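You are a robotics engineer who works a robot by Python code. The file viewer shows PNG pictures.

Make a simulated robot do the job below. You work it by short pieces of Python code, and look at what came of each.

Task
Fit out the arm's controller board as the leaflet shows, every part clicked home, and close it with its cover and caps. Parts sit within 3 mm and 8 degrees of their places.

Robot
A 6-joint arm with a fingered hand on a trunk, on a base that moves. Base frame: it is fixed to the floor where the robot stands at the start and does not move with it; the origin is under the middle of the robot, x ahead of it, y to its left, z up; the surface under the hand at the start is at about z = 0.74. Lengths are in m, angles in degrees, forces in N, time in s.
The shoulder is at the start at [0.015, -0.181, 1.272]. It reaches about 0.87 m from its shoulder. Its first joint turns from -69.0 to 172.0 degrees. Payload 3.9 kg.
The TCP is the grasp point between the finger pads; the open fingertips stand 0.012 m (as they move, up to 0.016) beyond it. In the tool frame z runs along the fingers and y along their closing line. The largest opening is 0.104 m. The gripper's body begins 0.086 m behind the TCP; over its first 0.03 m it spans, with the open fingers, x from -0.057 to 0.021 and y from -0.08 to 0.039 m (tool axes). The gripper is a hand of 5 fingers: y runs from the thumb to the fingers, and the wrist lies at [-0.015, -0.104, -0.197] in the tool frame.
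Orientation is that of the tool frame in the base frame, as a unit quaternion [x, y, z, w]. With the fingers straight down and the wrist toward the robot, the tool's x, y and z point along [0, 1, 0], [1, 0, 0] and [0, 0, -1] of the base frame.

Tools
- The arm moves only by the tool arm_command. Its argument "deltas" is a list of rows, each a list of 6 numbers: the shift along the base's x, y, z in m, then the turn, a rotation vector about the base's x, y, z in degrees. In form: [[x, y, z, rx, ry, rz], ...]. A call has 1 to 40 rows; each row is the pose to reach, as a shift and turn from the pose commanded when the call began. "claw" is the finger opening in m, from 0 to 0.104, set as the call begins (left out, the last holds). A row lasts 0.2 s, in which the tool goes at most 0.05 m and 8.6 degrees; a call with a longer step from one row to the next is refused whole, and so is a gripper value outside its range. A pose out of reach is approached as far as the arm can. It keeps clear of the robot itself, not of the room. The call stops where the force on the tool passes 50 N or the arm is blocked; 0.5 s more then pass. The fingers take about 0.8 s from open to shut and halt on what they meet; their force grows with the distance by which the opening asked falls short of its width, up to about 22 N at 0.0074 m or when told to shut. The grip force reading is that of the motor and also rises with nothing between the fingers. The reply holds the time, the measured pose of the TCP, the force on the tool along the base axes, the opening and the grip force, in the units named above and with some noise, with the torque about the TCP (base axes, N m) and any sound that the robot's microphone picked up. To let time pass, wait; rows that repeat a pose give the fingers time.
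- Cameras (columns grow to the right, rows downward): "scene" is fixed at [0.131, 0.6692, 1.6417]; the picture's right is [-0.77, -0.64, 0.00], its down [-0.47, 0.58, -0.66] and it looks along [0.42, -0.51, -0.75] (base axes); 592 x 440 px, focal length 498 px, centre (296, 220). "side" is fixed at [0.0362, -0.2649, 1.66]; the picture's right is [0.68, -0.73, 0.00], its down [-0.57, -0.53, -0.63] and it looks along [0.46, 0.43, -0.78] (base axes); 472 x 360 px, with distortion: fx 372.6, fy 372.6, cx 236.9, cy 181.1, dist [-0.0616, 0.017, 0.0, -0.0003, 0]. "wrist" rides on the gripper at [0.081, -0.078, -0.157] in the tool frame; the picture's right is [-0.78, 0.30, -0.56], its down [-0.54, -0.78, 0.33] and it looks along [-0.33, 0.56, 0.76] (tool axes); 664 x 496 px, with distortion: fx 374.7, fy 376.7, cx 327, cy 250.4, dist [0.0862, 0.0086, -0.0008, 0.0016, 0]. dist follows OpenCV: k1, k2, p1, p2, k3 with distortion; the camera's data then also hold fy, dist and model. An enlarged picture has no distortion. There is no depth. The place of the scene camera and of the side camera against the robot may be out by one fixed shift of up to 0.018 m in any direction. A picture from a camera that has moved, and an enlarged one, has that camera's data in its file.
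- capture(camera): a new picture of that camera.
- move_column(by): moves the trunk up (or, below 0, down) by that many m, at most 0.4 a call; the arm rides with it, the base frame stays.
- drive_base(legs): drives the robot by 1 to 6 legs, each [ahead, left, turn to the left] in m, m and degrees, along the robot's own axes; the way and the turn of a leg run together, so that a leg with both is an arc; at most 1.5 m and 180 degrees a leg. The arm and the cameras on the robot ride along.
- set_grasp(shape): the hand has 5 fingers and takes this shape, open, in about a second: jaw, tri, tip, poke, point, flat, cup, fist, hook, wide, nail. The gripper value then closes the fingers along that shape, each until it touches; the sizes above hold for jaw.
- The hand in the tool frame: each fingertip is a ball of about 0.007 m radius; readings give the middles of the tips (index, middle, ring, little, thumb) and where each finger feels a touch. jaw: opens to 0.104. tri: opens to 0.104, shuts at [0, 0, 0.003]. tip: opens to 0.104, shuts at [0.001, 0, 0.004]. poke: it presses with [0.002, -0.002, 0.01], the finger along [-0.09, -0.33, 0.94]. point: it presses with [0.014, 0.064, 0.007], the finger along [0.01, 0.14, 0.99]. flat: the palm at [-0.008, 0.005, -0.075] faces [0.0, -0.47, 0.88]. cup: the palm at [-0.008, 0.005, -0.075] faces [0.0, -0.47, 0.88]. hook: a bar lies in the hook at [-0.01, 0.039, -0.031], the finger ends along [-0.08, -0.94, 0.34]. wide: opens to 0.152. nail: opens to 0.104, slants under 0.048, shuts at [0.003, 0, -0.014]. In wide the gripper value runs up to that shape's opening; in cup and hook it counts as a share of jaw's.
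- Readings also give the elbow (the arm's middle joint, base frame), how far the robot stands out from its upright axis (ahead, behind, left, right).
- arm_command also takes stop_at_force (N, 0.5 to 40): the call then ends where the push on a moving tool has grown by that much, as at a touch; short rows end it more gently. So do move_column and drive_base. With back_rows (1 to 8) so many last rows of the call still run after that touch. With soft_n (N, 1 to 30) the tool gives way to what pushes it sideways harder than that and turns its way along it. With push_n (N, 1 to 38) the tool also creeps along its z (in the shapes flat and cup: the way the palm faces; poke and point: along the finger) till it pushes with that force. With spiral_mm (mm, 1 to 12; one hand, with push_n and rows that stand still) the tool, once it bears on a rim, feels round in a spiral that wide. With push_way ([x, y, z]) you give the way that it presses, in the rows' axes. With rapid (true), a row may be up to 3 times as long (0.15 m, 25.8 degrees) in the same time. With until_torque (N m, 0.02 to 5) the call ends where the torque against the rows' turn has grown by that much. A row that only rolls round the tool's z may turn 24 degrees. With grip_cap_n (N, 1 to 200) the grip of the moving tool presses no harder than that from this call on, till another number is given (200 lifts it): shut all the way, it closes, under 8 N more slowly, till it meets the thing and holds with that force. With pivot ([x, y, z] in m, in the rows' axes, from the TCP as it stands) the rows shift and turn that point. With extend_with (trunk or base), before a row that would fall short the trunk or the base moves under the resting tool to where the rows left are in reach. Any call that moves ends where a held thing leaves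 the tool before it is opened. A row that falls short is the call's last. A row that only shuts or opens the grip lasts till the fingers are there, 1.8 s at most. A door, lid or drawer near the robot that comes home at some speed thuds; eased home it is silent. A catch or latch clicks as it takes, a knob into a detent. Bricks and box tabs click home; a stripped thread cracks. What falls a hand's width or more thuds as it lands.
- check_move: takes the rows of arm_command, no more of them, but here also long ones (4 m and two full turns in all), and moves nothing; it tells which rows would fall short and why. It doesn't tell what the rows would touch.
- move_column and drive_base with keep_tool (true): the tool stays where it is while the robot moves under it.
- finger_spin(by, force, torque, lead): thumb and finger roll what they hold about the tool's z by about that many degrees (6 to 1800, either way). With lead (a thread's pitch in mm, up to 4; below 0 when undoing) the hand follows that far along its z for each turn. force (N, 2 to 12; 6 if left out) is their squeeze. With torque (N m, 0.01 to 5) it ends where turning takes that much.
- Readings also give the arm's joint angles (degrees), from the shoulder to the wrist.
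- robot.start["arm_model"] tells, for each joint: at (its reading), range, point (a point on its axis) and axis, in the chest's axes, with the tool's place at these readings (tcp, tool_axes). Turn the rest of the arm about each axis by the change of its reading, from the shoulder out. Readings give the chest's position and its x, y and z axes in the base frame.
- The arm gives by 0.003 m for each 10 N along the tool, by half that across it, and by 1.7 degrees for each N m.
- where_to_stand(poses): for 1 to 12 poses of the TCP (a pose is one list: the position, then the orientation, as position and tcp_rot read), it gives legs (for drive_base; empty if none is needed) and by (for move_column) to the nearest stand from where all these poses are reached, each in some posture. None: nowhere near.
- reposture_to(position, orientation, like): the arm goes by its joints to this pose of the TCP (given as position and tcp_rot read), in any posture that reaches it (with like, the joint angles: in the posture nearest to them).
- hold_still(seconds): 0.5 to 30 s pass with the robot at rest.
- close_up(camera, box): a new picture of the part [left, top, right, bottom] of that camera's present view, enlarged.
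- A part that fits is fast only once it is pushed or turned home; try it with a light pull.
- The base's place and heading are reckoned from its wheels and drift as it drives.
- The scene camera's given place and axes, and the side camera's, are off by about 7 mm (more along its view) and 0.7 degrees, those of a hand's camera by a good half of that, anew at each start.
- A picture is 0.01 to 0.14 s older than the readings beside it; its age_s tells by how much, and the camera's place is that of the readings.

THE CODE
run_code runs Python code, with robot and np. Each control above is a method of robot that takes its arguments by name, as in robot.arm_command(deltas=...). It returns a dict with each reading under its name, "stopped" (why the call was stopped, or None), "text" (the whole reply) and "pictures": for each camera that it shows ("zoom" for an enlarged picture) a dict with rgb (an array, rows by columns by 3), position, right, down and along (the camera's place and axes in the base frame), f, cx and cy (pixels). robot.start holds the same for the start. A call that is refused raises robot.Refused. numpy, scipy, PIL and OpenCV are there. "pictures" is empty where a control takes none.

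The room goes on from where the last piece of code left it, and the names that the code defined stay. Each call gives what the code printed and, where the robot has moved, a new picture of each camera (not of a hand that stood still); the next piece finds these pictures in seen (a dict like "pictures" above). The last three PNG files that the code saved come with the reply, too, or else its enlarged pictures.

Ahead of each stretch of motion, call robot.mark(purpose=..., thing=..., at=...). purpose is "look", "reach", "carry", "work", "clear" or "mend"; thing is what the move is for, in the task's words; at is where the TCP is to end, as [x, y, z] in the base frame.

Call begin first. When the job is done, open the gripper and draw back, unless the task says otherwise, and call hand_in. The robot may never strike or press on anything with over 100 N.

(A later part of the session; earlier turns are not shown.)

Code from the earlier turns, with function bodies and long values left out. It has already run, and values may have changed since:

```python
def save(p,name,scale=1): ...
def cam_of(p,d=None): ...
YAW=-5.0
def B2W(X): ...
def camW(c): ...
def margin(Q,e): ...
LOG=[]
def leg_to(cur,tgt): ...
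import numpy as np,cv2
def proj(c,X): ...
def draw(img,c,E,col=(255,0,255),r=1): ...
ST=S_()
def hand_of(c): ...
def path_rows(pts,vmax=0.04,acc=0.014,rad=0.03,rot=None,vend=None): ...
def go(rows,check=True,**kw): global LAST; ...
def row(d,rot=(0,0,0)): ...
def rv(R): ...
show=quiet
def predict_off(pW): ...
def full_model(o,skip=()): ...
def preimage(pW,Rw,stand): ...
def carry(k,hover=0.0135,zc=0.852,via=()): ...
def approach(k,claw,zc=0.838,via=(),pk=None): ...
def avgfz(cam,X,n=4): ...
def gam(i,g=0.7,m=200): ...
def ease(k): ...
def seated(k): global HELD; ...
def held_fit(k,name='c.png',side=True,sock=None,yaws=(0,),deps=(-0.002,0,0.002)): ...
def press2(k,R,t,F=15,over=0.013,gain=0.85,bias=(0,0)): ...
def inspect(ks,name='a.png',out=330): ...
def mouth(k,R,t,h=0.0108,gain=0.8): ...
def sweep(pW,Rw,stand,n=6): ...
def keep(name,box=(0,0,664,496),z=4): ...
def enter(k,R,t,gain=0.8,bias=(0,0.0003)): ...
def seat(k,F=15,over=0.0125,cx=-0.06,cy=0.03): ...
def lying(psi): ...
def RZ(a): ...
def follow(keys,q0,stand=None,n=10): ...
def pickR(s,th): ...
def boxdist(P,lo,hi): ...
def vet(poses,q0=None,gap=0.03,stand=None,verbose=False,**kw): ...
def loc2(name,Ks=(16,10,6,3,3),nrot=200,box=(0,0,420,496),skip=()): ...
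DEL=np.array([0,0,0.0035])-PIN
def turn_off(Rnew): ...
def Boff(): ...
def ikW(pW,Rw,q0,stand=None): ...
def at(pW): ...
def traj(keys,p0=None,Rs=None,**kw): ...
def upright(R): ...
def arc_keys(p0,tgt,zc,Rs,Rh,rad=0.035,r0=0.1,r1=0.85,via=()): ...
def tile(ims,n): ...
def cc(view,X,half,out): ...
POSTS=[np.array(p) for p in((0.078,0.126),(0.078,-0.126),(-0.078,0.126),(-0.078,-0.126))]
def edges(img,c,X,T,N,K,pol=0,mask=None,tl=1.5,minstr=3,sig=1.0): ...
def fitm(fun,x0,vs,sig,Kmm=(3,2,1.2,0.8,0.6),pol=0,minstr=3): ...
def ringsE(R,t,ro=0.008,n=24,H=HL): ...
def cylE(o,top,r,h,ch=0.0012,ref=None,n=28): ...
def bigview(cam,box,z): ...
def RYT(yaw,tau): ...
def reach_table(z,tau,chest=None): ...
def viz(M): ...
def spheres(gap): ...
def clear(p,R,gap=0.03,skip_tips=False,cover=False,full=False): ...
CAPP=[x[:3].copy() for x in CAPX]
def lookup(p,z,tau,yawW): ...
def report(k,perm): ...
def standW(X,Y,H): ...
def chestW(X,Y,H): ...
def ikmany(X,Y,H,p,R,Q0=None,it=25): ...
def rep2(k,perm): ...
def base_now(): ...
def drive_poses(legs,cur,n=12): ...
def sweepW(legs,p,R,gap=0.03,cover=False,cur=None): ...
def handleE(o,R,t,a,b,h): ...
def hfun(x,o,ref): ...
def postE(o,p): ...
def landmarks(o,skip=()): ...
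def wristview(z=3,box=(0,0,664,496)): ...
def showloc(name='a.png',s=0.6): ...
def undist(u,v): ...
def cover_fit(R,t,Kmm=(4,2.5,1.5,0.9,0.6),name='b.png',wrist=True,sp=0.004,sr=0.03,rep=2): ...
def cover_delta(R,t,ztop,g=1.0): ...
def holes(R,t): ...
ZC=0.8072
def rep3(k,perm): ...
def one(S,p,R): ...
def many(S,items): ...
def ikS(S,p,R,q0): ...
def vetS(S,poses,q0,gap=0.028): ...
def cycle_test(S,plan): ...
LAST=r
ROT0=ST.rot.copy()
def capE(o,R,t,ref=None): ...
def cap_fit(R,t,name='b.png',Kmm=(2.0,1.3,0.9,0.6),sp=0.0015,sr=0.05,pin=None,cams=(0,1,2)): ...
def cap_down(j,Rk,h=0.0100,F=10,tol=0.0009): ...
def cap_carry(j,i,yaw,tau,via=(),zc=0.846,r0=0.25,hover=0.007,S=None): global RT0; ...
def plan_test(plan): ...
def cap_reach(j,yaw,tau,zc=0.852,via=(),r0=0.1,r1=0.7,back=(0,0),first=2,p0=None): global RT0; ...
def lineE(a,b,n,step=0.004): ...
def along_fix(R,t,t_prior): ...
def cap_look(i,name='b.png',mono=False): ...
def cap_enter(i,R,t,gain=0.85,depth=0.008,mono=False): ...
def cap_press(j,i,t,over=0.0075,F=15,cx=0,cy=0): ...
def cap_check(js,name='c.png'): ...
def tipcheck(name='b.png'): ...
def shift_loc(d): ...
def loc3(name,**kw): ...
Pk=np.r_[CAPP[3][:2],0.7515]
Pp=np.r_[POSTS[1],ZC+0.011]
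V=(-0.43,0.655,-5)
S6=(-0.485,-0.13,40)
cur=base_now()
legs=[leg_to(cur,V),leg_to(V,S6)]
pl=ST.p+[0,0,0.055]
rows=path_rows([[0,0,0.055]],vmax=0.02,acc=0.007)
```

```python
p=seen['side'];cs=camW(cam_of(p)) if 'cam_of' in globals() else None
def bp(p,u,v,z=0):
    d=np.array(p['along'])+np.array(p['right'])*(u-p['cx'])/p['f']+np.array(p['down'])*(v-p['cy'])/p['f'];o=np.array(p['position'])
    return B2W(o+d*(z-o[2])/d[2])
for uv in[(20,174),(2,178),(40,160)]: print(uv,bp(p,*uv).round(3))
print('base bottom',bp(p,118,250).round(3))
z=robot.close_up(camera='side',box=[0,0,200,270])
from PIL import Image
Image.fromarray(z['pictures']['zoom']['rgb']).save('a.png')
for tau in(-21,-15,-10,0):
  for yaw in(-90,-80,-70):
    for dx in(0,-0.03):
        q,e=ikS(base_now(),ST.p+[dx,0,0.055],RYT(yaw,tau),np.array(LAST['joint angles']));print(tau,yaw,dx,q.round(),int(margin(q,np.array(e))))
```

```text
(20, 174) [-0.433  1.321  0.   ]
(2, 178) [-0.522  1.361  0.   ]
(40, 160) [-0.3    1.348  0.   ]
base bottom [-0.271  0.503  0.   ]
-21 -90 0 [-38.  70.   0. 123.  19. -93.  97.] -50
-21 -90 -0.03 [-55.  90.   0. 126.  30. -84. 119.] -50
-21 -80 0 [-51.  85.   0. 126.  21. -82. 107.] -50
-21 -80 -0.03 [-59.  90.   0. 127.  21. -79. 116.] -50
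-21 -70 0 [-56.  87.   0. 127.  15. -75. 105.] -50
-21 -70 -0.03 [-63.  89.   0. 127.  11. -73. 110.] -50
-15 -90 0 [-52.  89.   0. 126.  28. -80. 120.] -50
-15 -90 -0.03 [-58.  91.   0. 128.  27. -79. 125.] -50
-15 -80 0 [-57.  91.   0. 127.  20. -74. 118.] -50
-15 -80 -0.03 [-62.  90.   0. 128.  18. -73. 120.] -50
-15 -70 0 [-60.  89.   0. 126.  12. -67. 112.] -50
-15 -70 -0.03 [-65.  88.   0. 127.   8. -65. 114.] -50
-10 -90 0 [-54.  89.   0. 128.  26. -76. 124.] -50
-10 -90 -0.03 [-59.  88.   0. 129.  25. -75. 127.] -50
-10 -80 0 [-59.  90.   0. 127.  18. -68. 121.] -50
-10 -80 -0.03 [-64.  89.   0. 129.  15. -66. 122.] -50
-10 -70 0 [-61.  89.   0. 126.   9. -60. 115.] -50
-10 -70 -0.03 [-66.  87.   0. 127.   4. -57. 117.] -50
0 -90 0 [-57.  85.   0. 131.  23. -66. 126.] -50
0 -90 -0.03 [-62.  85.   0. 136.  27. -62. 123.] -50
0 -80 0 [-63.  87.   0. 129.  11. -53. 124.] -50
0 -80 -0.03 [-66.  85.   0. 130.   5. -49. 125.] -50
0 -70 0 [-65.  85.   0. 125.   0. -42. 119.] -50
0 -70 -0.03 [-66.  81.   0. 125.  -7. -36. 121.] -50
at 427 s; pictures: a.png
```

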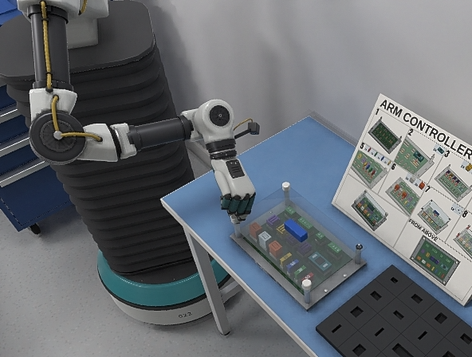

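```python
for d in[(0,0,0.035),(0,0,0.042),(0,-0.02,0.045),(0,-0.03,0.05),(0,-0.04,0.05),(0.01,-0.04,0.05)]:
    rows,poses=traj([(0.5,ST.p+[0,0,0.025],ST.R),(1,ST.p+d,ST.R)],vmax=0.016,acc=0.007) if False else (path_rows([[0,0,0.03],d],vmax=0.018,acc=0.007),None)
    q,e=ikS(base_now(),ST.p+d,ST.R,np.array(LAST['joint angles']))
    print(d,q.round(),int(margin(q,np.array(e))),robot.check_move(deltas=rows)['text'][:80].replace('\n',' '),clear(ST.p+d,ST.R,0.029,cover=True))
pw,Rw=sweepW(legs,ST.p+[0,-0.035,0.048],ST.R,cover=True)
```

```text
(0, 0, 0.035) [-32.  58.   0. 119.  11. -95.  86.] 16 every row is in reach fingertips at the last pose, as now bent (base frame): [[0 [(32, 'posts', 5), (40, 'cover', 0)]
(0, 0, 0.042) [-34.  63.   0. 120.  14. -94.  91.] 16 every row is in reach fingertips at the last pose, as now bent (base frame): [[0 [(38, 'posts', 5), (47, 'cover', 0)]
(0, -0.02, 0.045) [-37.  71.   0. 118.  20. -89.  96.] 21 every row is in reach fingertips at the last pose, as now bent (base frame): [[0 [(39, 'posts', 5), (50, 'cover', 0)]
(0, -0.03, 0.05) [-39.  75.   0. 117.  23. -87.  98.] -50 would fall short: row 6 (row 6: the arm can't take that pose from this posture;  [(44, 'posts', 5), (55, 'cover', 0)]
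(0, -0.04, 0.05) [-38.  76.   0. 116.  24. -86.  97.] -50 every row is in reach fingertips at the last pose, as now bent (base frame): [[0 [(46, 'posts', 5), (55, 'cover', 0)]
(0.01, -0.04, 0.05) [-28.  64.   0. 114.  17. -92.  85.] 19 every row is in reach fingertips at the last pose, as now bent (base frame): [[0 [(46, 'posts', 5), (55, 'cover', 0)]
[-74. 698. -25.] table 321 hand [-80.  90. 867.] -90 (43, 'posts', 5)
[-119.  700.  -23.] table 323 hand [-98.  92. 867.] -87 (45, 'posts', 5)
[-164.  699.  -20.] table 322 hand [-117.   93.  867.] -85 (53, 'posts', 5)
[-209.  697.  -18.] table 325 hand [-135.   93.  867.] -82 (65, 'posts', 5)
[-254.  692.  -15.] table 332 hand [-154.   92.  867.] -80 (77, 'cover', 0)
[-299.  686.  -13.] table 343 hand [-172.   91.  867.] -77 (90, 'cover', 0)
[-343.  677.  -10.] table 358 hand [-190.   89.  867.] -75 (104, 'cover', 0)
[-387.  667.   -8.] table 375 hand [-208.   86.  867.] -72 (117, 'cover', 1)
[-430.  655.   -5.] table 395 hand [-227.   82.  867.] -70 (131, 'cover', 1)
[-430.  655.   -5.] table 395 hand [-227.   82.  867.] -70 (131, 'cover', 1)
[-471.  563.    1.] table 371 hand [-212.   12.  867.] -64 (117, 'cover', 1)
[-502.  467.    6.] table 364 hand [-190.  -56.  867.] -59 (99, 'cover', 0)
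[-524.  368.   12.] table 375 hand [-163. -121.  867.] -53 (74, 'posts', 0)
[-536.  268.   18.] table 387 hand [-128. -184.  867.] -47 (77, 'cover', 5)
[-538.  167.   23.] table 389 hand [ -88. -243.  867.] -42 (100, 'posts', 6)
[-530.   66.   29.] table 381 hand [ -42. -297.  867.] -36 (104, 'tray', 0)
[-512.  -33.   34.] table 363 hand [   9. -347.  867.] -31 (104, 'tray', 0)
[-485. -130.   40.] table 336 hand [  64. -391.  867.] -25 (104, 'tray', 0)
at 427 s; pictures: scene, wrist, side
```

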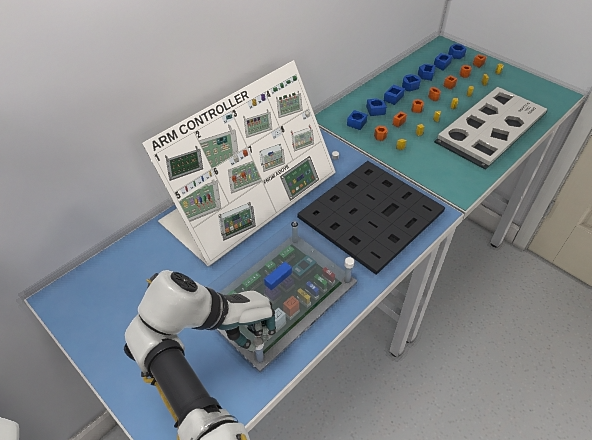

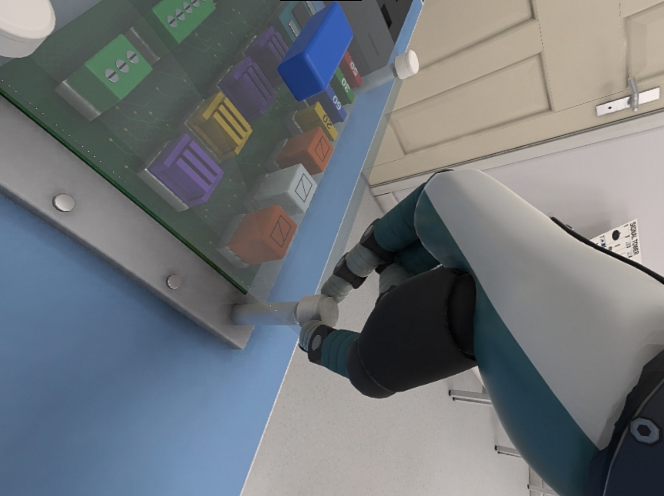

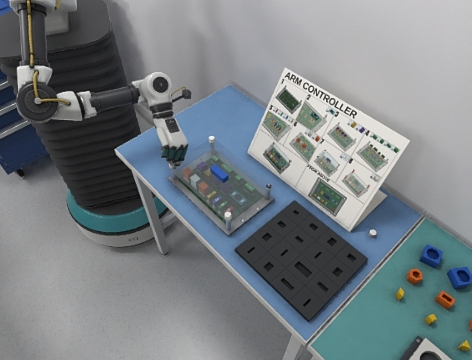

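```python
d=np.array([0.015,-0.03,0.046]);pl=ST.p+d
rows=path_rows([[0,0,0.032],d],vmax=0.018,acc=0.007,rad=0.015)
robot.mark(purpose='clear',thing='cap',at=at(pl))
r=go([row([0,0,0])]*2+rows+rows[-1:],claw=0.029)
predict_off(pl)
loc3('lifted',Ks=(12,7,4,3));showloc(s=0.5)
cap_check([(1,0),(0,3),(2,2)])
cur=base_now();legs=[leg_to(cur,V),leg_to(V,S6)];print(legs)
pw,Rw=sweepW(legs,ST.p,ST.R,cover=True)
```

```text
t 429.9 F [0.4, -1.1, 0.8] gap 0.0297 grip 0.0 q [-23.0, 56.6, 0.0, 114.3, 11.7, -96.2, 79.2]
loc lifted: pinch [-63.19  94.81 867.26] tilt [ 0.04  0.14 -0.02] boff [-1.1  5.   0.5] rot [-0.04  0.13 -0.44] n 1445 inl 1159 med 0.43
cap on post 0 from seat [-0.   -0.14  0.71] tilt [-1.   0.3] [(24, 20), (68, 66)]
cap on post 3 from seat [ 0.28 -0.03  0.82] tilt [-0.4 -0.1] [(59, 55), (60, 56)]
cap on post 2 from seat [ 0.08 -0.03  1.01] tilt [-0.   0.4] [(61, 51), (65, 64)]
[[-0.33388084424037456, -0.13509826586552293, 20.060000000000002], [-0.2960593731040335, -0.7512903792208487, 45.0]]
[-74. 699. -25.] table 322 hand [-63.  95. 867.] -90 (43, 'posts', 5)
[-119.  700.  -23.] table 323 hand [-82.  97. 867.] -88 (42, 'posts', 5)
[-164.  699.  -20.] table 323 hand [-100.   99.  867.] -85 (45, 'posts', 5)
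[-209.  697.  -18.] table 326 hand [-119.  100.  867.] -83 (55, 'posts', 5)
[-254.  692.  -15.] table 332 hand [-138.  100.  867.] -80 (67, 'cover', 0)
[-299.  686.  -13.] table 343 hand [-157.   99.  867.] -77 (78, 'cover', 0)
[-343.  678.  -10.] table 358 hand [-175.   97.  867.] -75 (92, 'cover', 0)
[-387.  667.   -8.] table 375 hand [-194.   95.  867.] -72 (106, 'cover', 0)
[-430.  655.   -5.] table 395 hand [-212.   92.  867.] -70 (120, 'cover', 1)
[-430.  655.   -5.] table 395 hand [-212.   92.  867.] -70 (120, 'cover', 1)
[-471.  563.    1.] table 371 hand [-199.   23.  867.] -64 (107, 'cover', 1)
[-502.  467.    6.] table 364 hand [-179.  -43.  867.] -59 (90, 'cover', 0)
[-524.  368.   12.] table 375 hand [-152. -108.  867.] -53 (66, 'posts', 0)
[-536.  268.   18.] table 387 hand [-119. -169.  867.] -47 (65, 'posts', 5)
[-538.  167.   23.] table 389 hand [ -80. -227.  867.] -42 (87, 'posts', 5)
[-530.   66.   29.] table 381 hand [ -36. -281.  867.] -36 (104, 'tray', 0)
[-512.  -33.   34.] table 363 hand [  13. -330.  867.] -31 (104, 'tray', 0)
[-485. -130.   40.] table 336 hand [  67. -375.  867.] -25 (104, 'tray', 0)
at 430 s; pictures: scene, wrist, side, a.png, c.png
```

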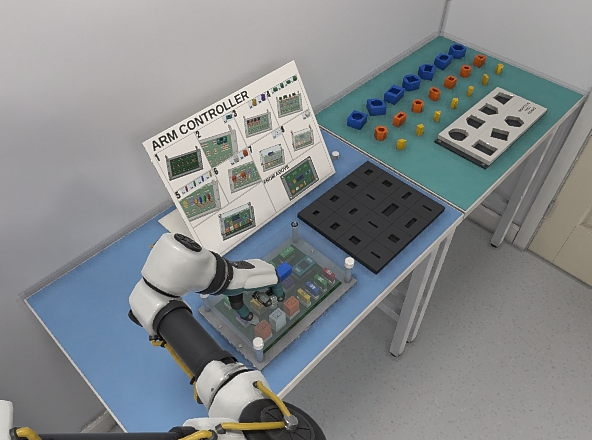

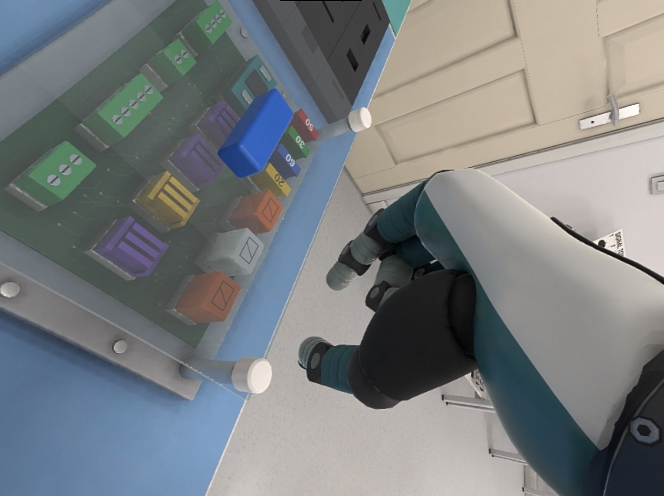

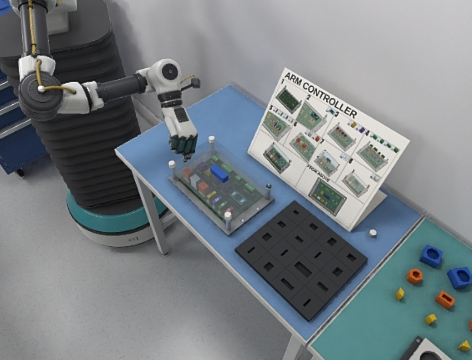

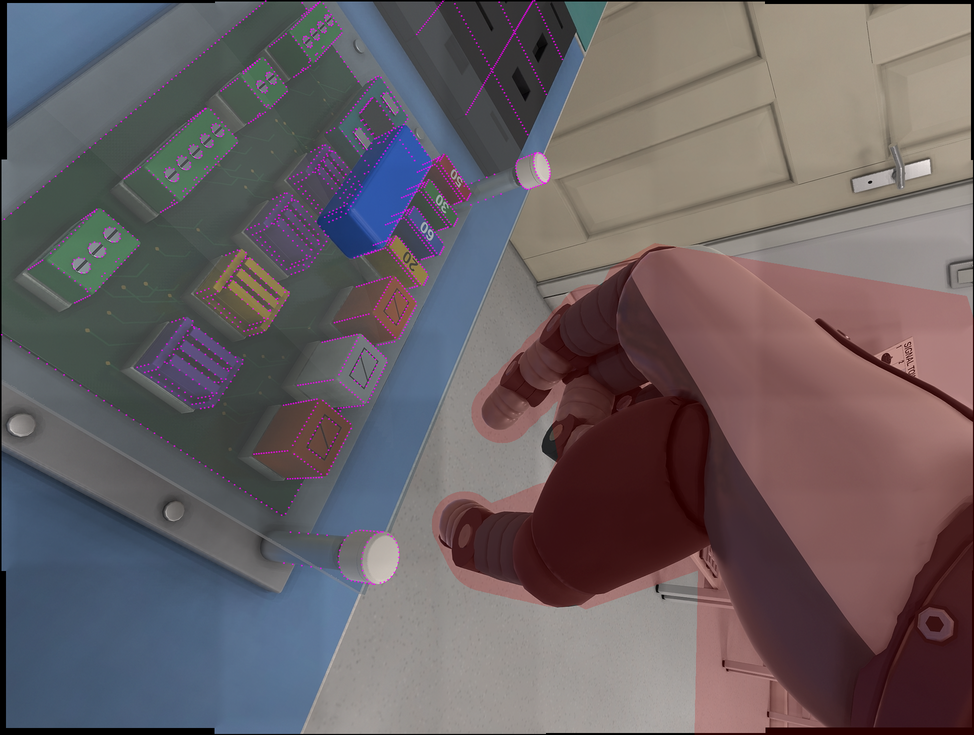

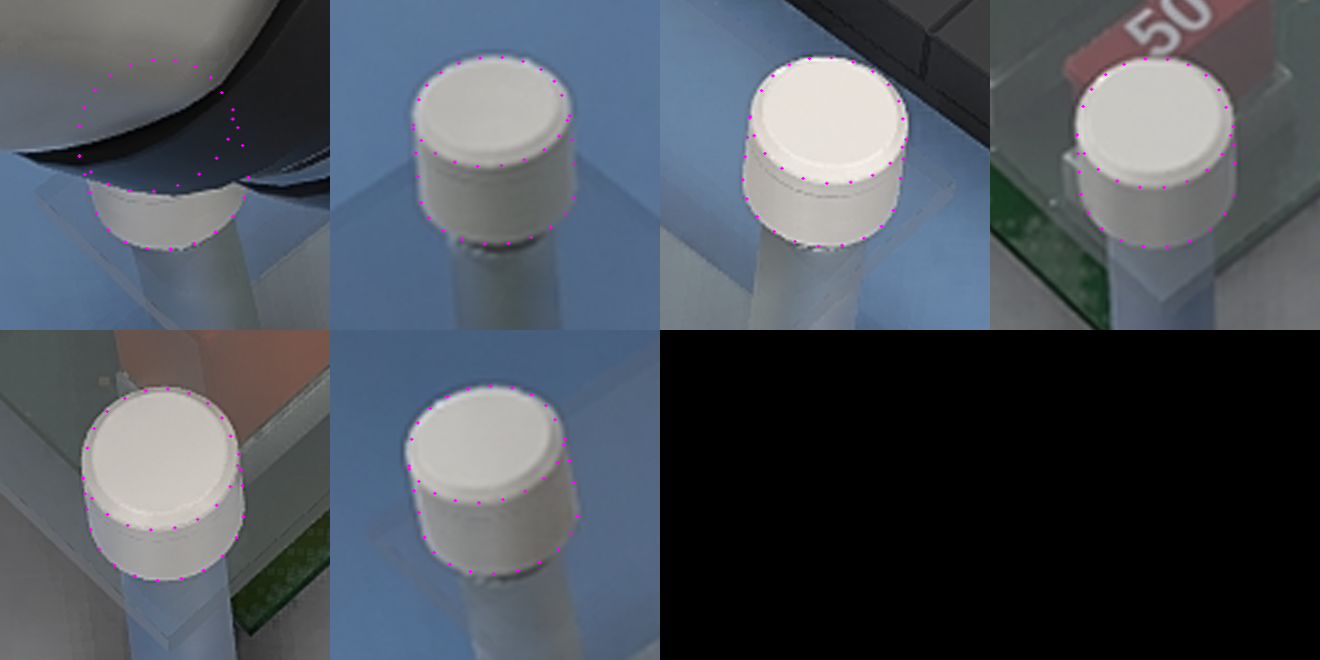

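```python
robot.mark(purpose='reach',thing='cap',at=at(np.r_[CAPP[3][:2],0.7515]))
r=robot.drive_base(legs=legs);LAST=r;LOG.append(r);show(r);print(r['stopped'],r['robot x, y, heading'])
view=wristview();img,cn=view;c=(cn[0]+ST.off+(Rw-ST.R)@DEL,ROT0@cn[1])+cn[2:]
print(hand_of(c)[0]*1000)
E=full_model(c[0],())
save(draw(img.copy(),c,E),'a.png',0.6)
```

```text
t 439.1 F [-0.2, 0.2, 0.5] gap 0.0297 grip 0.1 q [-23.0, 56.4, 0.0, 114.4, 11.4, -96.3, 79.1] | cut short: leg 2
None [0.0335, 0.1911, 34.2]
[  61.2768 -358.8157  866.8594]
at 439 s; pictures: scene, wrist, side, a.png
```

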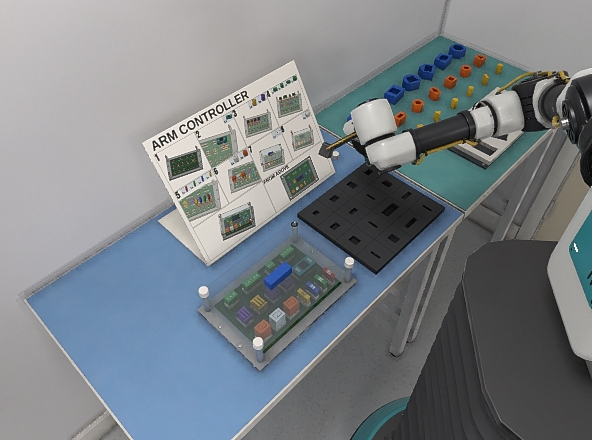

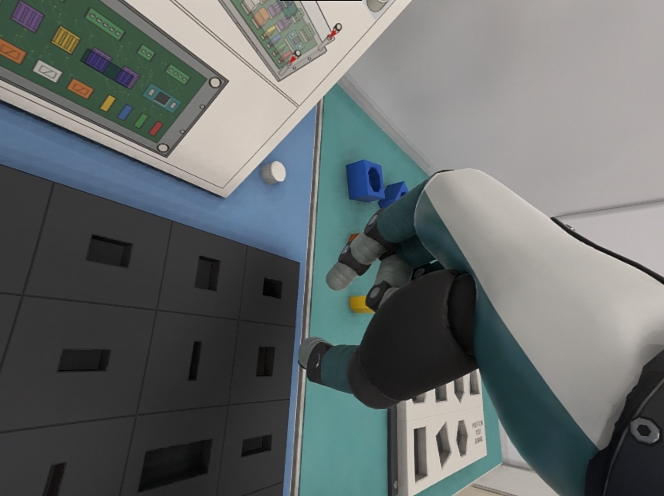

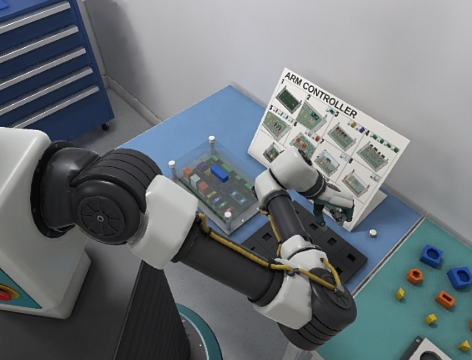

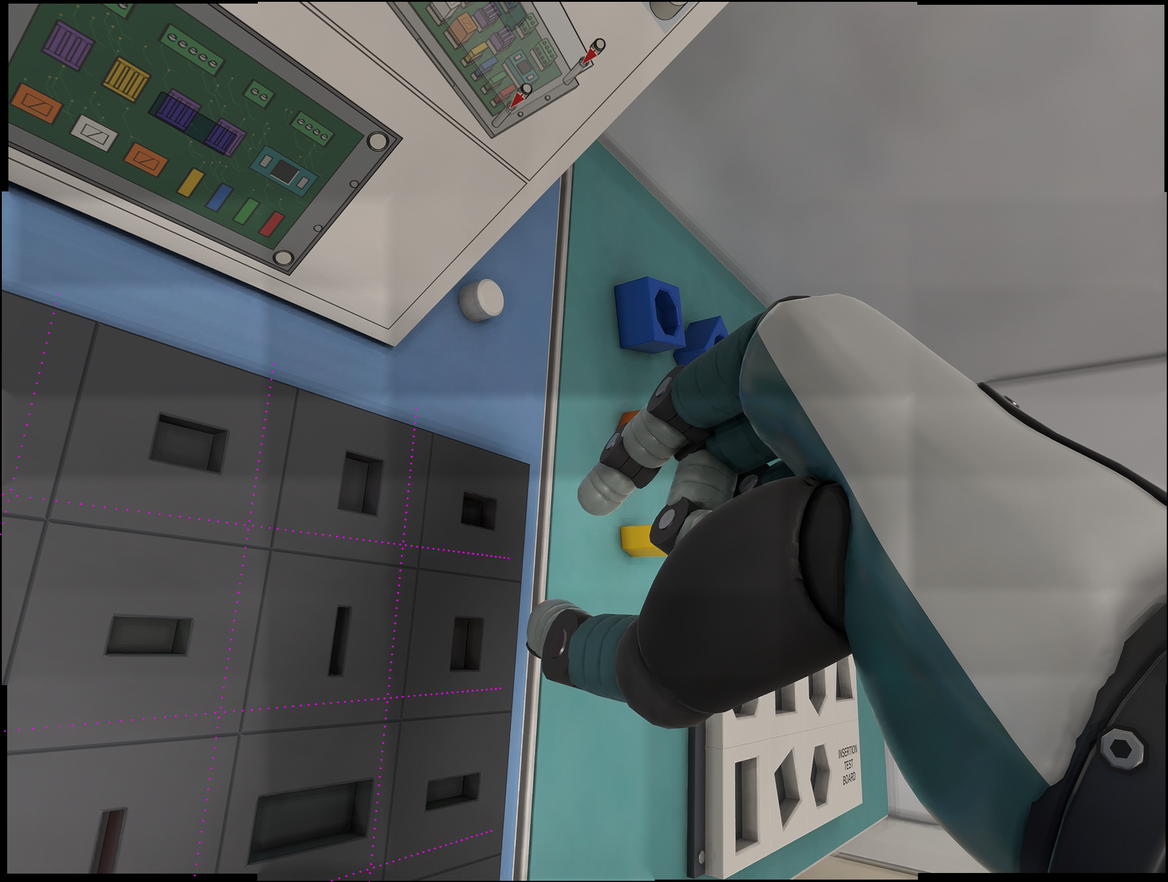

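```python
print(LAST['text'])
print({k:v for k,v in LAST.items() if k not in('text','pictures')})
print(base_now())
```

```text
t: 439.1
position: [0.5575, -0.1072, 0.8705]
tcp_rot: [0.854, 0.487, -0.159, 0.091]
force: [-0.2, 0.2, 0.5]
wrist_torque: [0.0, 0.02, 0.02]
finger_gap: 0.0297
gripper_force: 0.1
shape: tip
fingertips: [[-0.0007, 0.022, 0.0039], [-0.0091, -0.0038, -0.047], [-0.0252, -0.007, -0.0547], [-0.0379, -0.0093, -0.0617], [-0.0002, -0.0229, 0.0024]]
joint angles: [-23.0, 56.4, 0.0, 114.4, 11.4, -96.3, 79.1]
elbow: [0.2621, -0.2086, 1.095]
trunk travel left (down, up): [-0.375, 0.083]
robot x, y, heading: [0.0335, 0.1911, 34.2]
stands out: [0.332, 0.312, 0.284, 0.582]
chest position: [0.0126, 0.1725, 1.2704]
chest axes: [[0.8274, 0.5613, -0.0189], [-0.5613, 0.8276, 0.0036], [0.0176, 0.0076, 0.9998]]
cut short: leg 2
{'stopped': None, 't': 439.1, 'position': [0.5575, -0.1072, 0.8705], 'tcp_rot': [0.854, 0.487, -0.159, 0.091], 'force': [-0.2, 0.2, 0.5], 'wrist_torque': [0.0, 0.02, 0.02], 'finger_gap': 0.0297, 'gripper_force': 0.1, 'shape': 'tip', 'fingertips': [[-0.0007, 0.022, 0.0039], [-0.0091, -0.0038, -0.047], [-0.0252, -0.007, -0.0547], [-0.0379, -0.0093, -0.0617], [-0.0002, -0.0229, 0.0024]], 'joint angles': [-23.0, 56.4, 0.0, 114.4, 11.4, -96.3, 79.1], 'elbow': [0.2621, -0.2086, 1.095], 'trunk travel left (down, up)': [-0.375, 0.083], 'robot x, y, heading': [0.0335, 0.1911, 34.2], 'stands out': [0.332, 0.312, 0.284, 0.582], 'chest position': [0.0126, 0.1725, 1.2704], 'chest axes': [[0.8274, 0.5613, -0.0189], [-0.5613, 0.8276, 0.0036], [0.0176, 0.0076, 0.9998]], 'cut short': 'leg 2'}
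[-0.4833 -0.1056 38.74  ]
at 439 s; pictures: none, as the robot has not moved
```

```python
print([ (r['t'],r.get('cut short')) for r in LOG if 'cut short' in r])
from scipy.optimize import least_squares
# tray grid crossings seen in the wrist mosaic (0.6 scale): predicted -> seen
pred=np.array([(249,525),(404,545),(220,713),(388,697)])/0.6;obs=np.array([(271,548),(418,568),(240,734),(400,720)])/0.6
def ray(c,u,v): return c[1]@np.array([(u-c[3])/c[2],(v-c[4])/c[2],1.])
X=np.array([c[0]+ray(c,*p)*(0.755-c[0][2])/ray(c,*p)[2] for p in pred]);print((X*1000).round(1))
def mk(x):
    Rz=RZ(x[2]);return (c[0]+[x[0],x[1],0],Rz@c[1])+c[2:]
s=least_squares(lambda x:np.r_[np.concatenate([np.array(proj(mk(x),P))-o for P,o in zip(X,obs)]),x[2]*2],np.zeros(3),x_scale=[0.001,0.001,0.1]);print(s.x,s.fun.round(1))
c1=mk(s.x);RT0=Rw
loc3('after drive',Ks=(14,9,6,4,3),sr=(0.002,0.002,0.02),view=view,c0=c1);showloc()
z=robot.close_up(camera='scene',box=[330,200,592,440]);Image.fromarray(z['pictures']['zoom']['rgb']).save('b.png')
z=robot.close_up(camera='side',box=[60,180,300,360]);Image.fromarray(z['pictures']['zoom']['rgb']).save('c.png')
```

```text
[(439.1, 'leg 2')]
[[  70.2 -319.   755. ]
 [  70.  -385.4  755. ]
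 [   9.9 -319.   755. ]
 [  10.4 -385.   755. ]]
[0.0038 0.0085 1.4759] [-0.4  0.9  1.2  0.2 -1.4  0.3  1.2 -1.6  3. ]
loc after drive: pinch [  69.29 -349.83  867.09] tilt [ 0.06 -0.03  0.42] boff [ 2.6 13.4  0.9] rot [-0.01  0.04  1.12] n 346 inl 345 med 0.13
at 439 s; pictures: a.png, b.png, c.png
```

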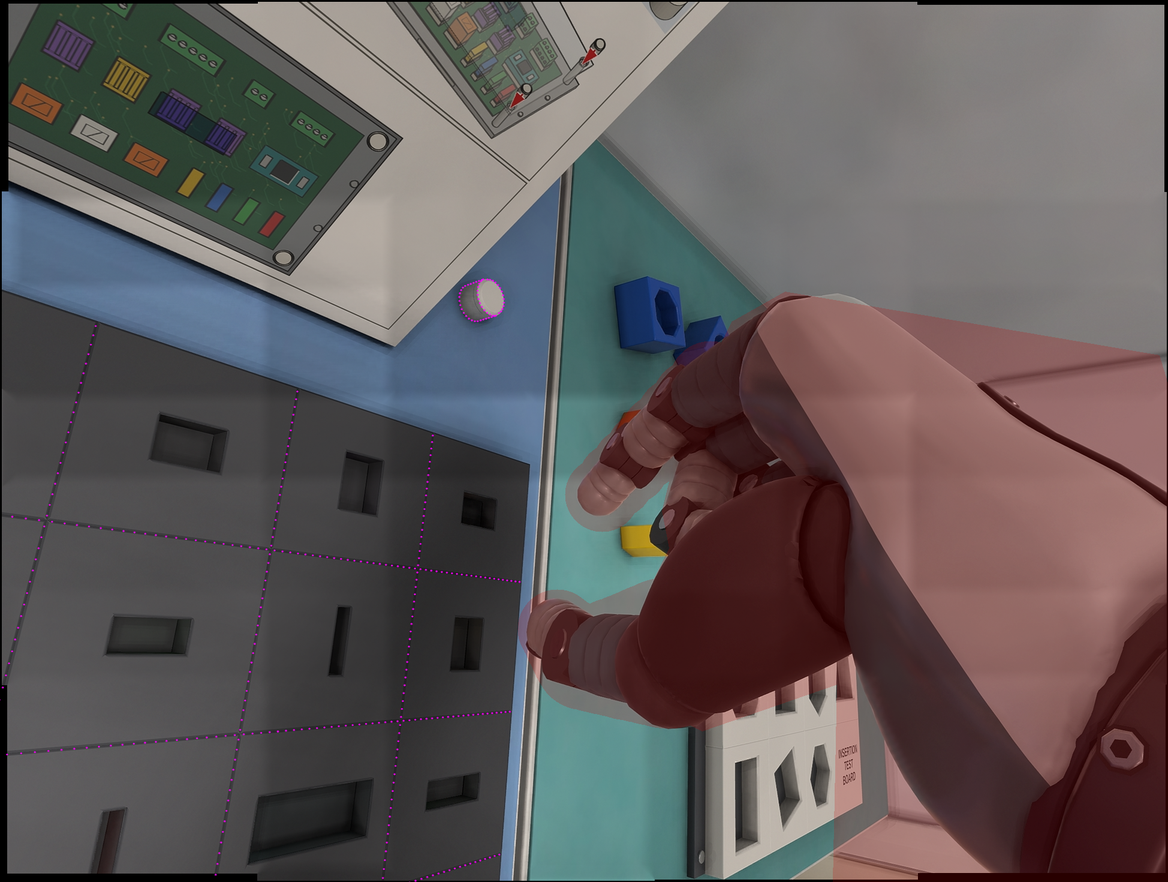

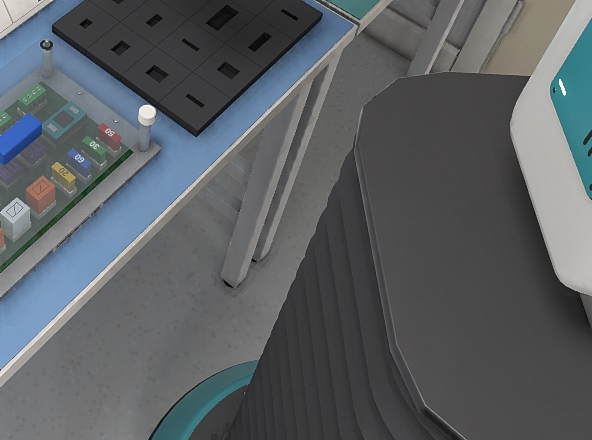

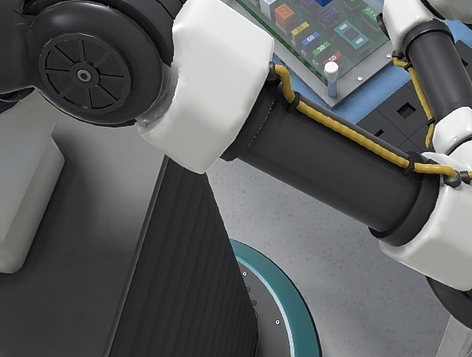

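```python
ROT0=ST.rot.copy();ST.dyaw=-0.3-(rv(ST.rot)[2]-0.11);print(ST.dyaw,base_now())
for yaw in(-15,-5,5):
  for via in[(),[(0.15,-0.41)]]:
    Rk=RYT(yaw,0);Ph=np.r_[CAPP[3][:2],0.7515+0.028]
    rows,poses=traj(arc_keys(ST.p,Ph,0.84,ST.R,Rk,rad=0.04,r0=0.0,r1=0.7,via=via),ST.p,vmax=0.036,acc=0.010)
    q,s=vetS(base_now(),poses,LAST['joint angles']);print(yaw,via,s)
  Pk=np.r_[CAPP[3][:2],0.7515]
  for y2 in(0,10,20):
    tgt=np.r_[POSTS[1],0.8162+0.008+0.010]
    rows,poses=traj(arc_keys(Pk,tgt,0.846,Rk,RYT(y2,0),rad=0.03,r0=0.25,r1=0.92,via=[(0.11,-0.39)]),Pk,Rk,vmax=0.028,acc=0.005,wmax=6)
    print('   carry',y2,vetS(base_now(),poses,q)[1])
```

```text
-1.31 [-0.4796 -0.0972 40.21  ]
-15 () n 10 m -50 dq 30 q [-66, 106, 67, -21, -12, 172] cl (29, 'leaflet', 4)
-15 [(0.15, -0.41)] n 10 m -50 dq 31 q [-66, 106, 67, -21, -12, 172] cl (29, 'leaflet', 4)
   carry 0 n 22 m -50 dq 53 q [-66, 131, 114, 10, -49, 159] cl (28, 'leaflet', 4)
   carry 10 n 22 m -50 dq 53 q [-66, 126, 112, 0, -44, 153] cl (28, 'leaflet', 4)
   carry 20 n 22 m -50 dq 53 q [-66, 123, 109, -9, -38, 149] cl (28, 'leaflet', 4)
-5 () n 10 m -50 dq 69 q [-66, 108, 62, -50, -9, 172] cl (27, 'leaflet', 4)
-5 [(0.15, -0.41)] n 10 m -50 dq 65 q [-66, 108, 62, -50, -9, 172] cl (27, 'leaflet', 4)
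   carry 0 n 22 m -50 dq 37 q [0, 47, 106, -161, 76, 172] cl (25, 'leaflet', 4)
   carry 10 n 22 m -50 dq 37 q [-3, 51, 105, -155, 68, 172] cl (25, 'leaflet', 4)
   carry 20 n 22 m -50 dq 37 q [-6, 55, 103, -147, 60, 172] cl (25, 'leaflet', 4)
5 () n 10 m -50 dq 31 q [-17, 60, 71, 46, -29, 32] cl (25, 'leaflet', 3)
5 [(0.15, -0.41)] n 11 m -50 dq 101 q [-13, 63, 48, -90, 25, 164] cl (25, 'leaflet', 3)
   carry 0 n 22 m -50 dq 81 q [-4, 20, 111, -6, -79, 47] cl (22, 'leaflet', 4)
   carry 10 n 22 m -50 dq 41 q [-7, 25, 112, 2, -74, 41] cl (22, 'leaflet', 4)
   carry 20 n 22 m -50 dq 25 q [-9, 30, 113, 10, -69, 34] cl (22, 'leaflet', 4)
at 439 s; pictures: none, as the robot has not moved
```

```python
def prq(poses,q0,S=None):
    q=np.array(q0,float);S=base_now() if S is None else S
    for p,R in poses:
        q,e=ikS(S,p,R,q);print((p*1000).round(),rv(R@RYT(0,0).T).round(),q[[0,1,3,4,5,6]].round(),int(margin(q,np.array(e))),clear(p,R,0.029,True,cover=True)[0])
    return q
print(LAST['joint angles'],ikS(base_now(),ST.p,ST.R,np.array(LAST['joint angles'])))
for yaw,tau in[(-5,0),(0,0),(5,0),(5,-5),(10,0),(0,-5)]:
  Rk=RYT(yaw,tau);Ph=np.r_[CAPP[3][:2],0.7515+0.028]
  print(yaw,tau,one(base_now(),Ph,Rk),one(base_now(),Ph-[0,0,0.028],Rk))
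  for zc,via,r0,r1 in[(0.84,(),0.2,1.0),(0.82,(),0.1,0.95),(0.81,[(0.13,-0.39,0.81)],0.1,0.9),(0.80,[(0.10,-0.37,0.805)],0.15,0.9)]:
    rows,poses=traj(arc_keys(ST.p,Ph,zc,ST.R,Rk,rad=0.04,r0=r0,r1=r1,via=via),ST.p,vmax=0.03,acc=0.008)
    q,s=vetS(base_now(),poses,LAST['joint angles']);print('   ',zc,via,r0,s)
```

```text
[-23.0, 56.4, 0.0, 114.4, 11.4, -96.3, 79.1] (array([-32.0954,  66.7164,   0.    , 115.9977,  18.1392, -90.7029,  89.6665]), np.float64(9.105231933954046e-06))
-5 0 (array([-16.3316,  58.1808,   0.    ,  72.1677,  33.934 , -34.2587,  49.333 ]), 22.083858539242257) (array([-10.3627,  52.6704,   0.    ,  65.8527,  32.7018, -33.2579,  42.5145]), 18.92637190050027)
    0.84 () 0.2 n 11 m 19 dq 15 q [-16, 58, 72, 34, -34, 49] cl (27, 'leaflet', 4)
    0.82 () 0.1 n 11 m 19 dq 16 q [-16, 58, 72, 34, -34, 49] cl (24, 'leaflet', 2)
    0.81 [(0.13, -0.39, 0.81)] 0.1 n 11 m 18 dq 18 q [-16, 58, 72, 34, -34, 49] cl (27, 'leaflet', 4)
    0.8 [(0.1, -0.37, 0.805)] 0.15 n 11 m 19 dq 15 q [-16, 58, 72, 34, -34, 49] cl (24, 'leaflet', 1)
0 0 (array([-16.9663,  59.23  ,   0.    ,  71.7467,  39.454 , -31.3975,  41.5186]), 19.39751329935211) (array([-10.7283,  53.6737,   0.    ,  65.4925,  38.9121, -31.0108,  33.8928]), 18.74626991416425)
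    0.84 () 0.2 n 11 m 19 dq 20 q [-17, 59, 72, 39, -31, 42] cl (25, 'leaflet', 3)
    0.82 () 0.1 n 11 m 19 dq 22 q [-17, 59, 72, 39, -31, 42] cl (22, 'leaflet', 2)
    0.81 [(0.13, -0.39, 0.81)] 0.1 n 11 m -50 dq 25 q [-17, 59, 72, 39, -31, 42] cl (26, 'leaflet', 3)
    0.8 [(0.1, -0.37, 0.805)] 0.15 n 11 m 18 dq 17 q [-17, 59, 72, 39, -31, 42] cl (23, 'leaflet', 1)
5 0 (array([-17.2193,  60.2606,   0.    ,  71.1627,  46.2565, -29.149 ,  32.2636]), 17.148962141785344) (array([-10.7309,  54.695 ,   0.    ,  64.9035,  46.3032, -29.4072,  23.9527]), 17.40719950942782)
    0.84 () 0.2 n 11 m -50 dq 30 q [-17, 60, 71, 46, -29, 32] cl (23, 'leaflet', 3)
    0.82 () 0.1 n 11 m -50 dq 31 q [-17, 60, 71, 46, -29, 32] cl (20, 'leaflet', 2)
    0.81 [(0.13, -0.39, 0.81)] 0.1 n 11 m -50 dq 36 q [-17, 60, 71, 46, -29, 32] cl (25, 'leaflet', 2)
    0.8 [(0.1, -0.37, 0.805)] 0.15 n 11 m 14 dq 22 q [-17, 60, 71, 46, -29, 32] cl (20, 'leaflet', 2)
5 -5 (array([-16.2275,  58.4404,   0.    ,  72.328 ,  36.3211, -32.8273,  36.5374]), 20.827325201926477) (array([-10.2652,  52.9517,   0.    ,  66.1   ,  35.4687, -32.0712,  29.4004]), 19.050000945499065)
    0.84 () 0.2 n 11 m 19 dq 18 q [-16, 58, 72, 36, -33, 37] cl (17, 'leaflet', 4)
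    0.82 () 0.1 n 11 m 19 dq 19 q [-16, 58, 72, 36, -33, 37] cl (17, 'leaflet', 3)
    0.81 [(0.13, -0.39, 0.81)] 0.1 n 11 m 18 dq 21 q [-16, 58, 72, 36, -33, 37] cl (17, 'leaflet', 4)
    0.8 [(0.1, -0.37, 0.805)] 0.15 n 11 m 19 dq 16 q [-16, 58, 72, 36, -33, 37] cl (17, 'leaflet', 2)
10 0 (array([-17.0261,  61.2797,   0.    ,  70.3358,  54.4328, -27.7004,  21.4555]), 15.700370463900473) (array([-10.2981,  55.7231,   0.    ,  63.9656,  54.8107, -28.6106,  12.6993]), 16.610614192411653)
    0.84 () 0.2 n 11 m -50 dq 34 q [-17, 61, 70, 54, -28, 21] cl (21, 'leaflet', 3)
    0.82 () 0.1 n 11 m -50 dq 42 q [-17, 61, 70, 54, -28, 21] cl (18, 'leaflet', 2)
    0.81 [(0.13, -0.39, 0.81)] 0.1 n 11 m -50 dq 48 q [-17, 61, 70, 54, -28, 21] cl (21, 'leaflet', 2)
    0.8 [(0.1, -0.37, 0.805)] 0.15 n 12 m 10 dq 28 q [-17, 61, 70, 54, -28, 21] cl (17, 'leaflet', 2)
0 -5 (array([-15.258 ,  57.302 ,   0.    ,  72.5343,  31.3652, -35.9345,  43.5281]), 22.267126939588067) (array([ -9.5834,  51.9011,   0.    ,  66.2132,  29.8195, -34.5666,  37.24  ]), 19.10659357499958)
    0.84 () 0.2 n 11 m 19 dq 14 q [-15, 57, 73, 31, -36, 44] cl (18, 'leaflet', 4)
    0.82 () 0.1 n 11 m 19 dq 15 q [-15, 57, 73, 31, -36, 44] cl (18, 'leaflet', 4)
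    0.81 [(0.13, -0.39, 0.81)] 0.1 n 11 m 19 dq 16 q [-15, 57, 73, 31, -36, 44] cl (18, 'leaflet', 4)
    0.8 [(0.1, -0.37, 0.805)] 0.15 n 11 m 19 dq 14 q [-15, 57, 73, 31, -36, 44] cl (18, 'leaflet', 4)
at 439 s; pictures: none, as the robot has not moved
```

```python
def base_now():
    x,y,h=LAST['robot x, y, heading'];e=-(ST.dyaw+0.3)
    v=B2W([x,y,0])-B2W(LAST['position']);b=ST.p+RZ(e)@v
    return np.array([b[0],b[1],h-YAW+e])
print(base_now(),ikS(base_now(),ST.p,ST.R,np.array(LAST['joint angles'])))
Rk=cap_reach(3,-8,0,zc=0.84,r0=0.2,r1=1.0,first=0)
```

```text
[-0.4831 -0.108  40.21  ] (array([-24.3305,  57.5148,   0.    , 114.2313,  12.2462, -95.1719,  80.3861]), np.float64(8.03923394807191e-06))
n 10 m 15 dq 13 q [-13, 56, 72, 30, -38, 52] cl (28, 'leaflet', 3)
t 442.1 F [0.07, 0.1, 0.07] gap 0.0297 grip 0.1 q [-14.0, 56.4, 0.0, 73.6, 28.8, -38.7, 54.0]
loc over cap: pinch [ 207.89 -411.8   778.91] tilt [-0.12 -0.09 -0.  ] boff [ 5.3 14.7  1. ] rot [-0.01  0.04  1.12] n 47 inl 43 med 0.24
err [-0.6  0.9 27.4]
at 442 s; pictures: scene, wrist, side, a.png
```

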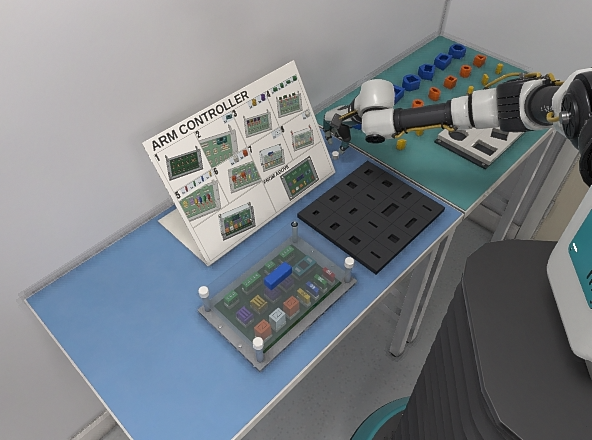

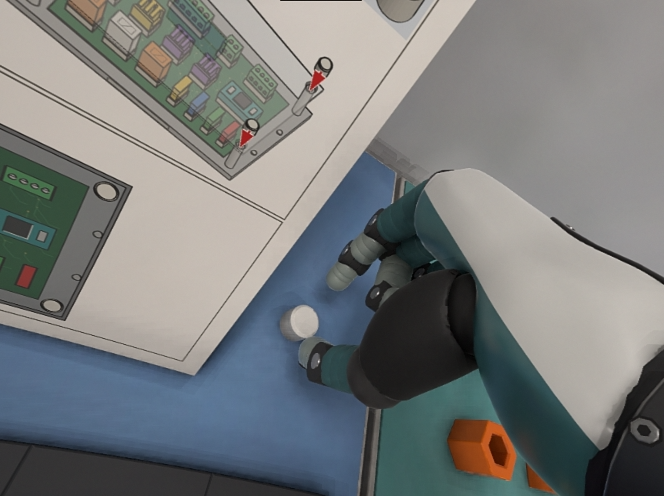

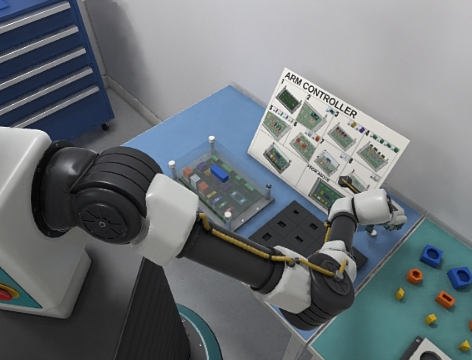

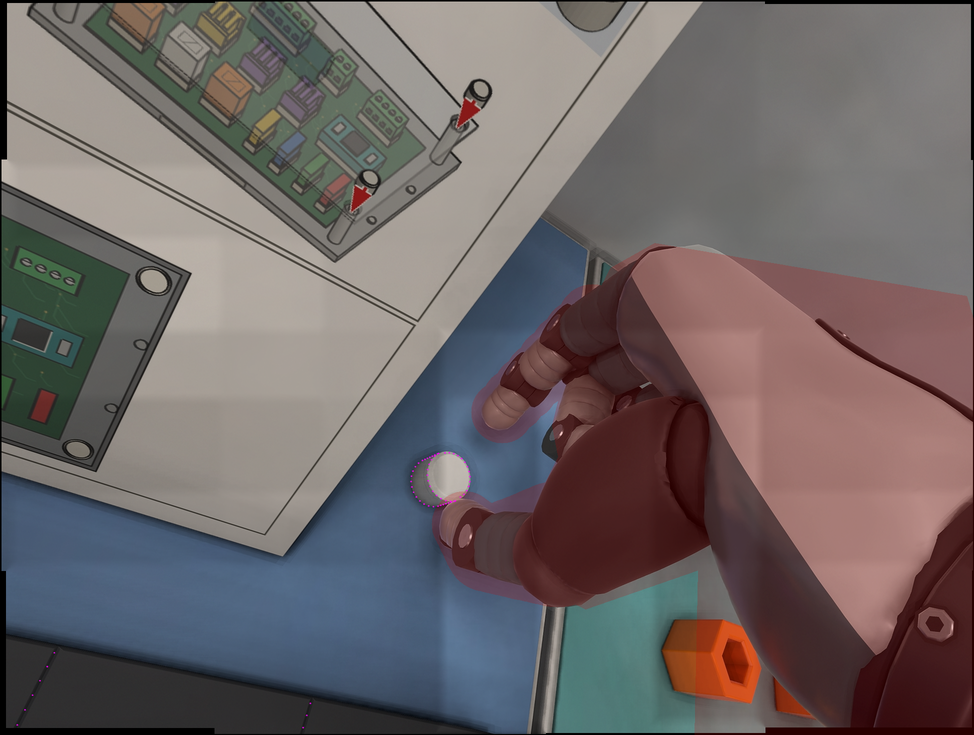

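```python
tipcheck()
R_,t_=cap_fit(np.eye(3),np.r_[CAPP[3][:2],0.7415],sr=0.01,name='c.png')
```

```text
cap [ 208.5  -412.65  741.66] axis [-0.1  0.3] moved [0.01 0.03 0.16] [(63, 50), (67, 65), (36, 35)]
at 442 s; pictures: b.png, c.png
```

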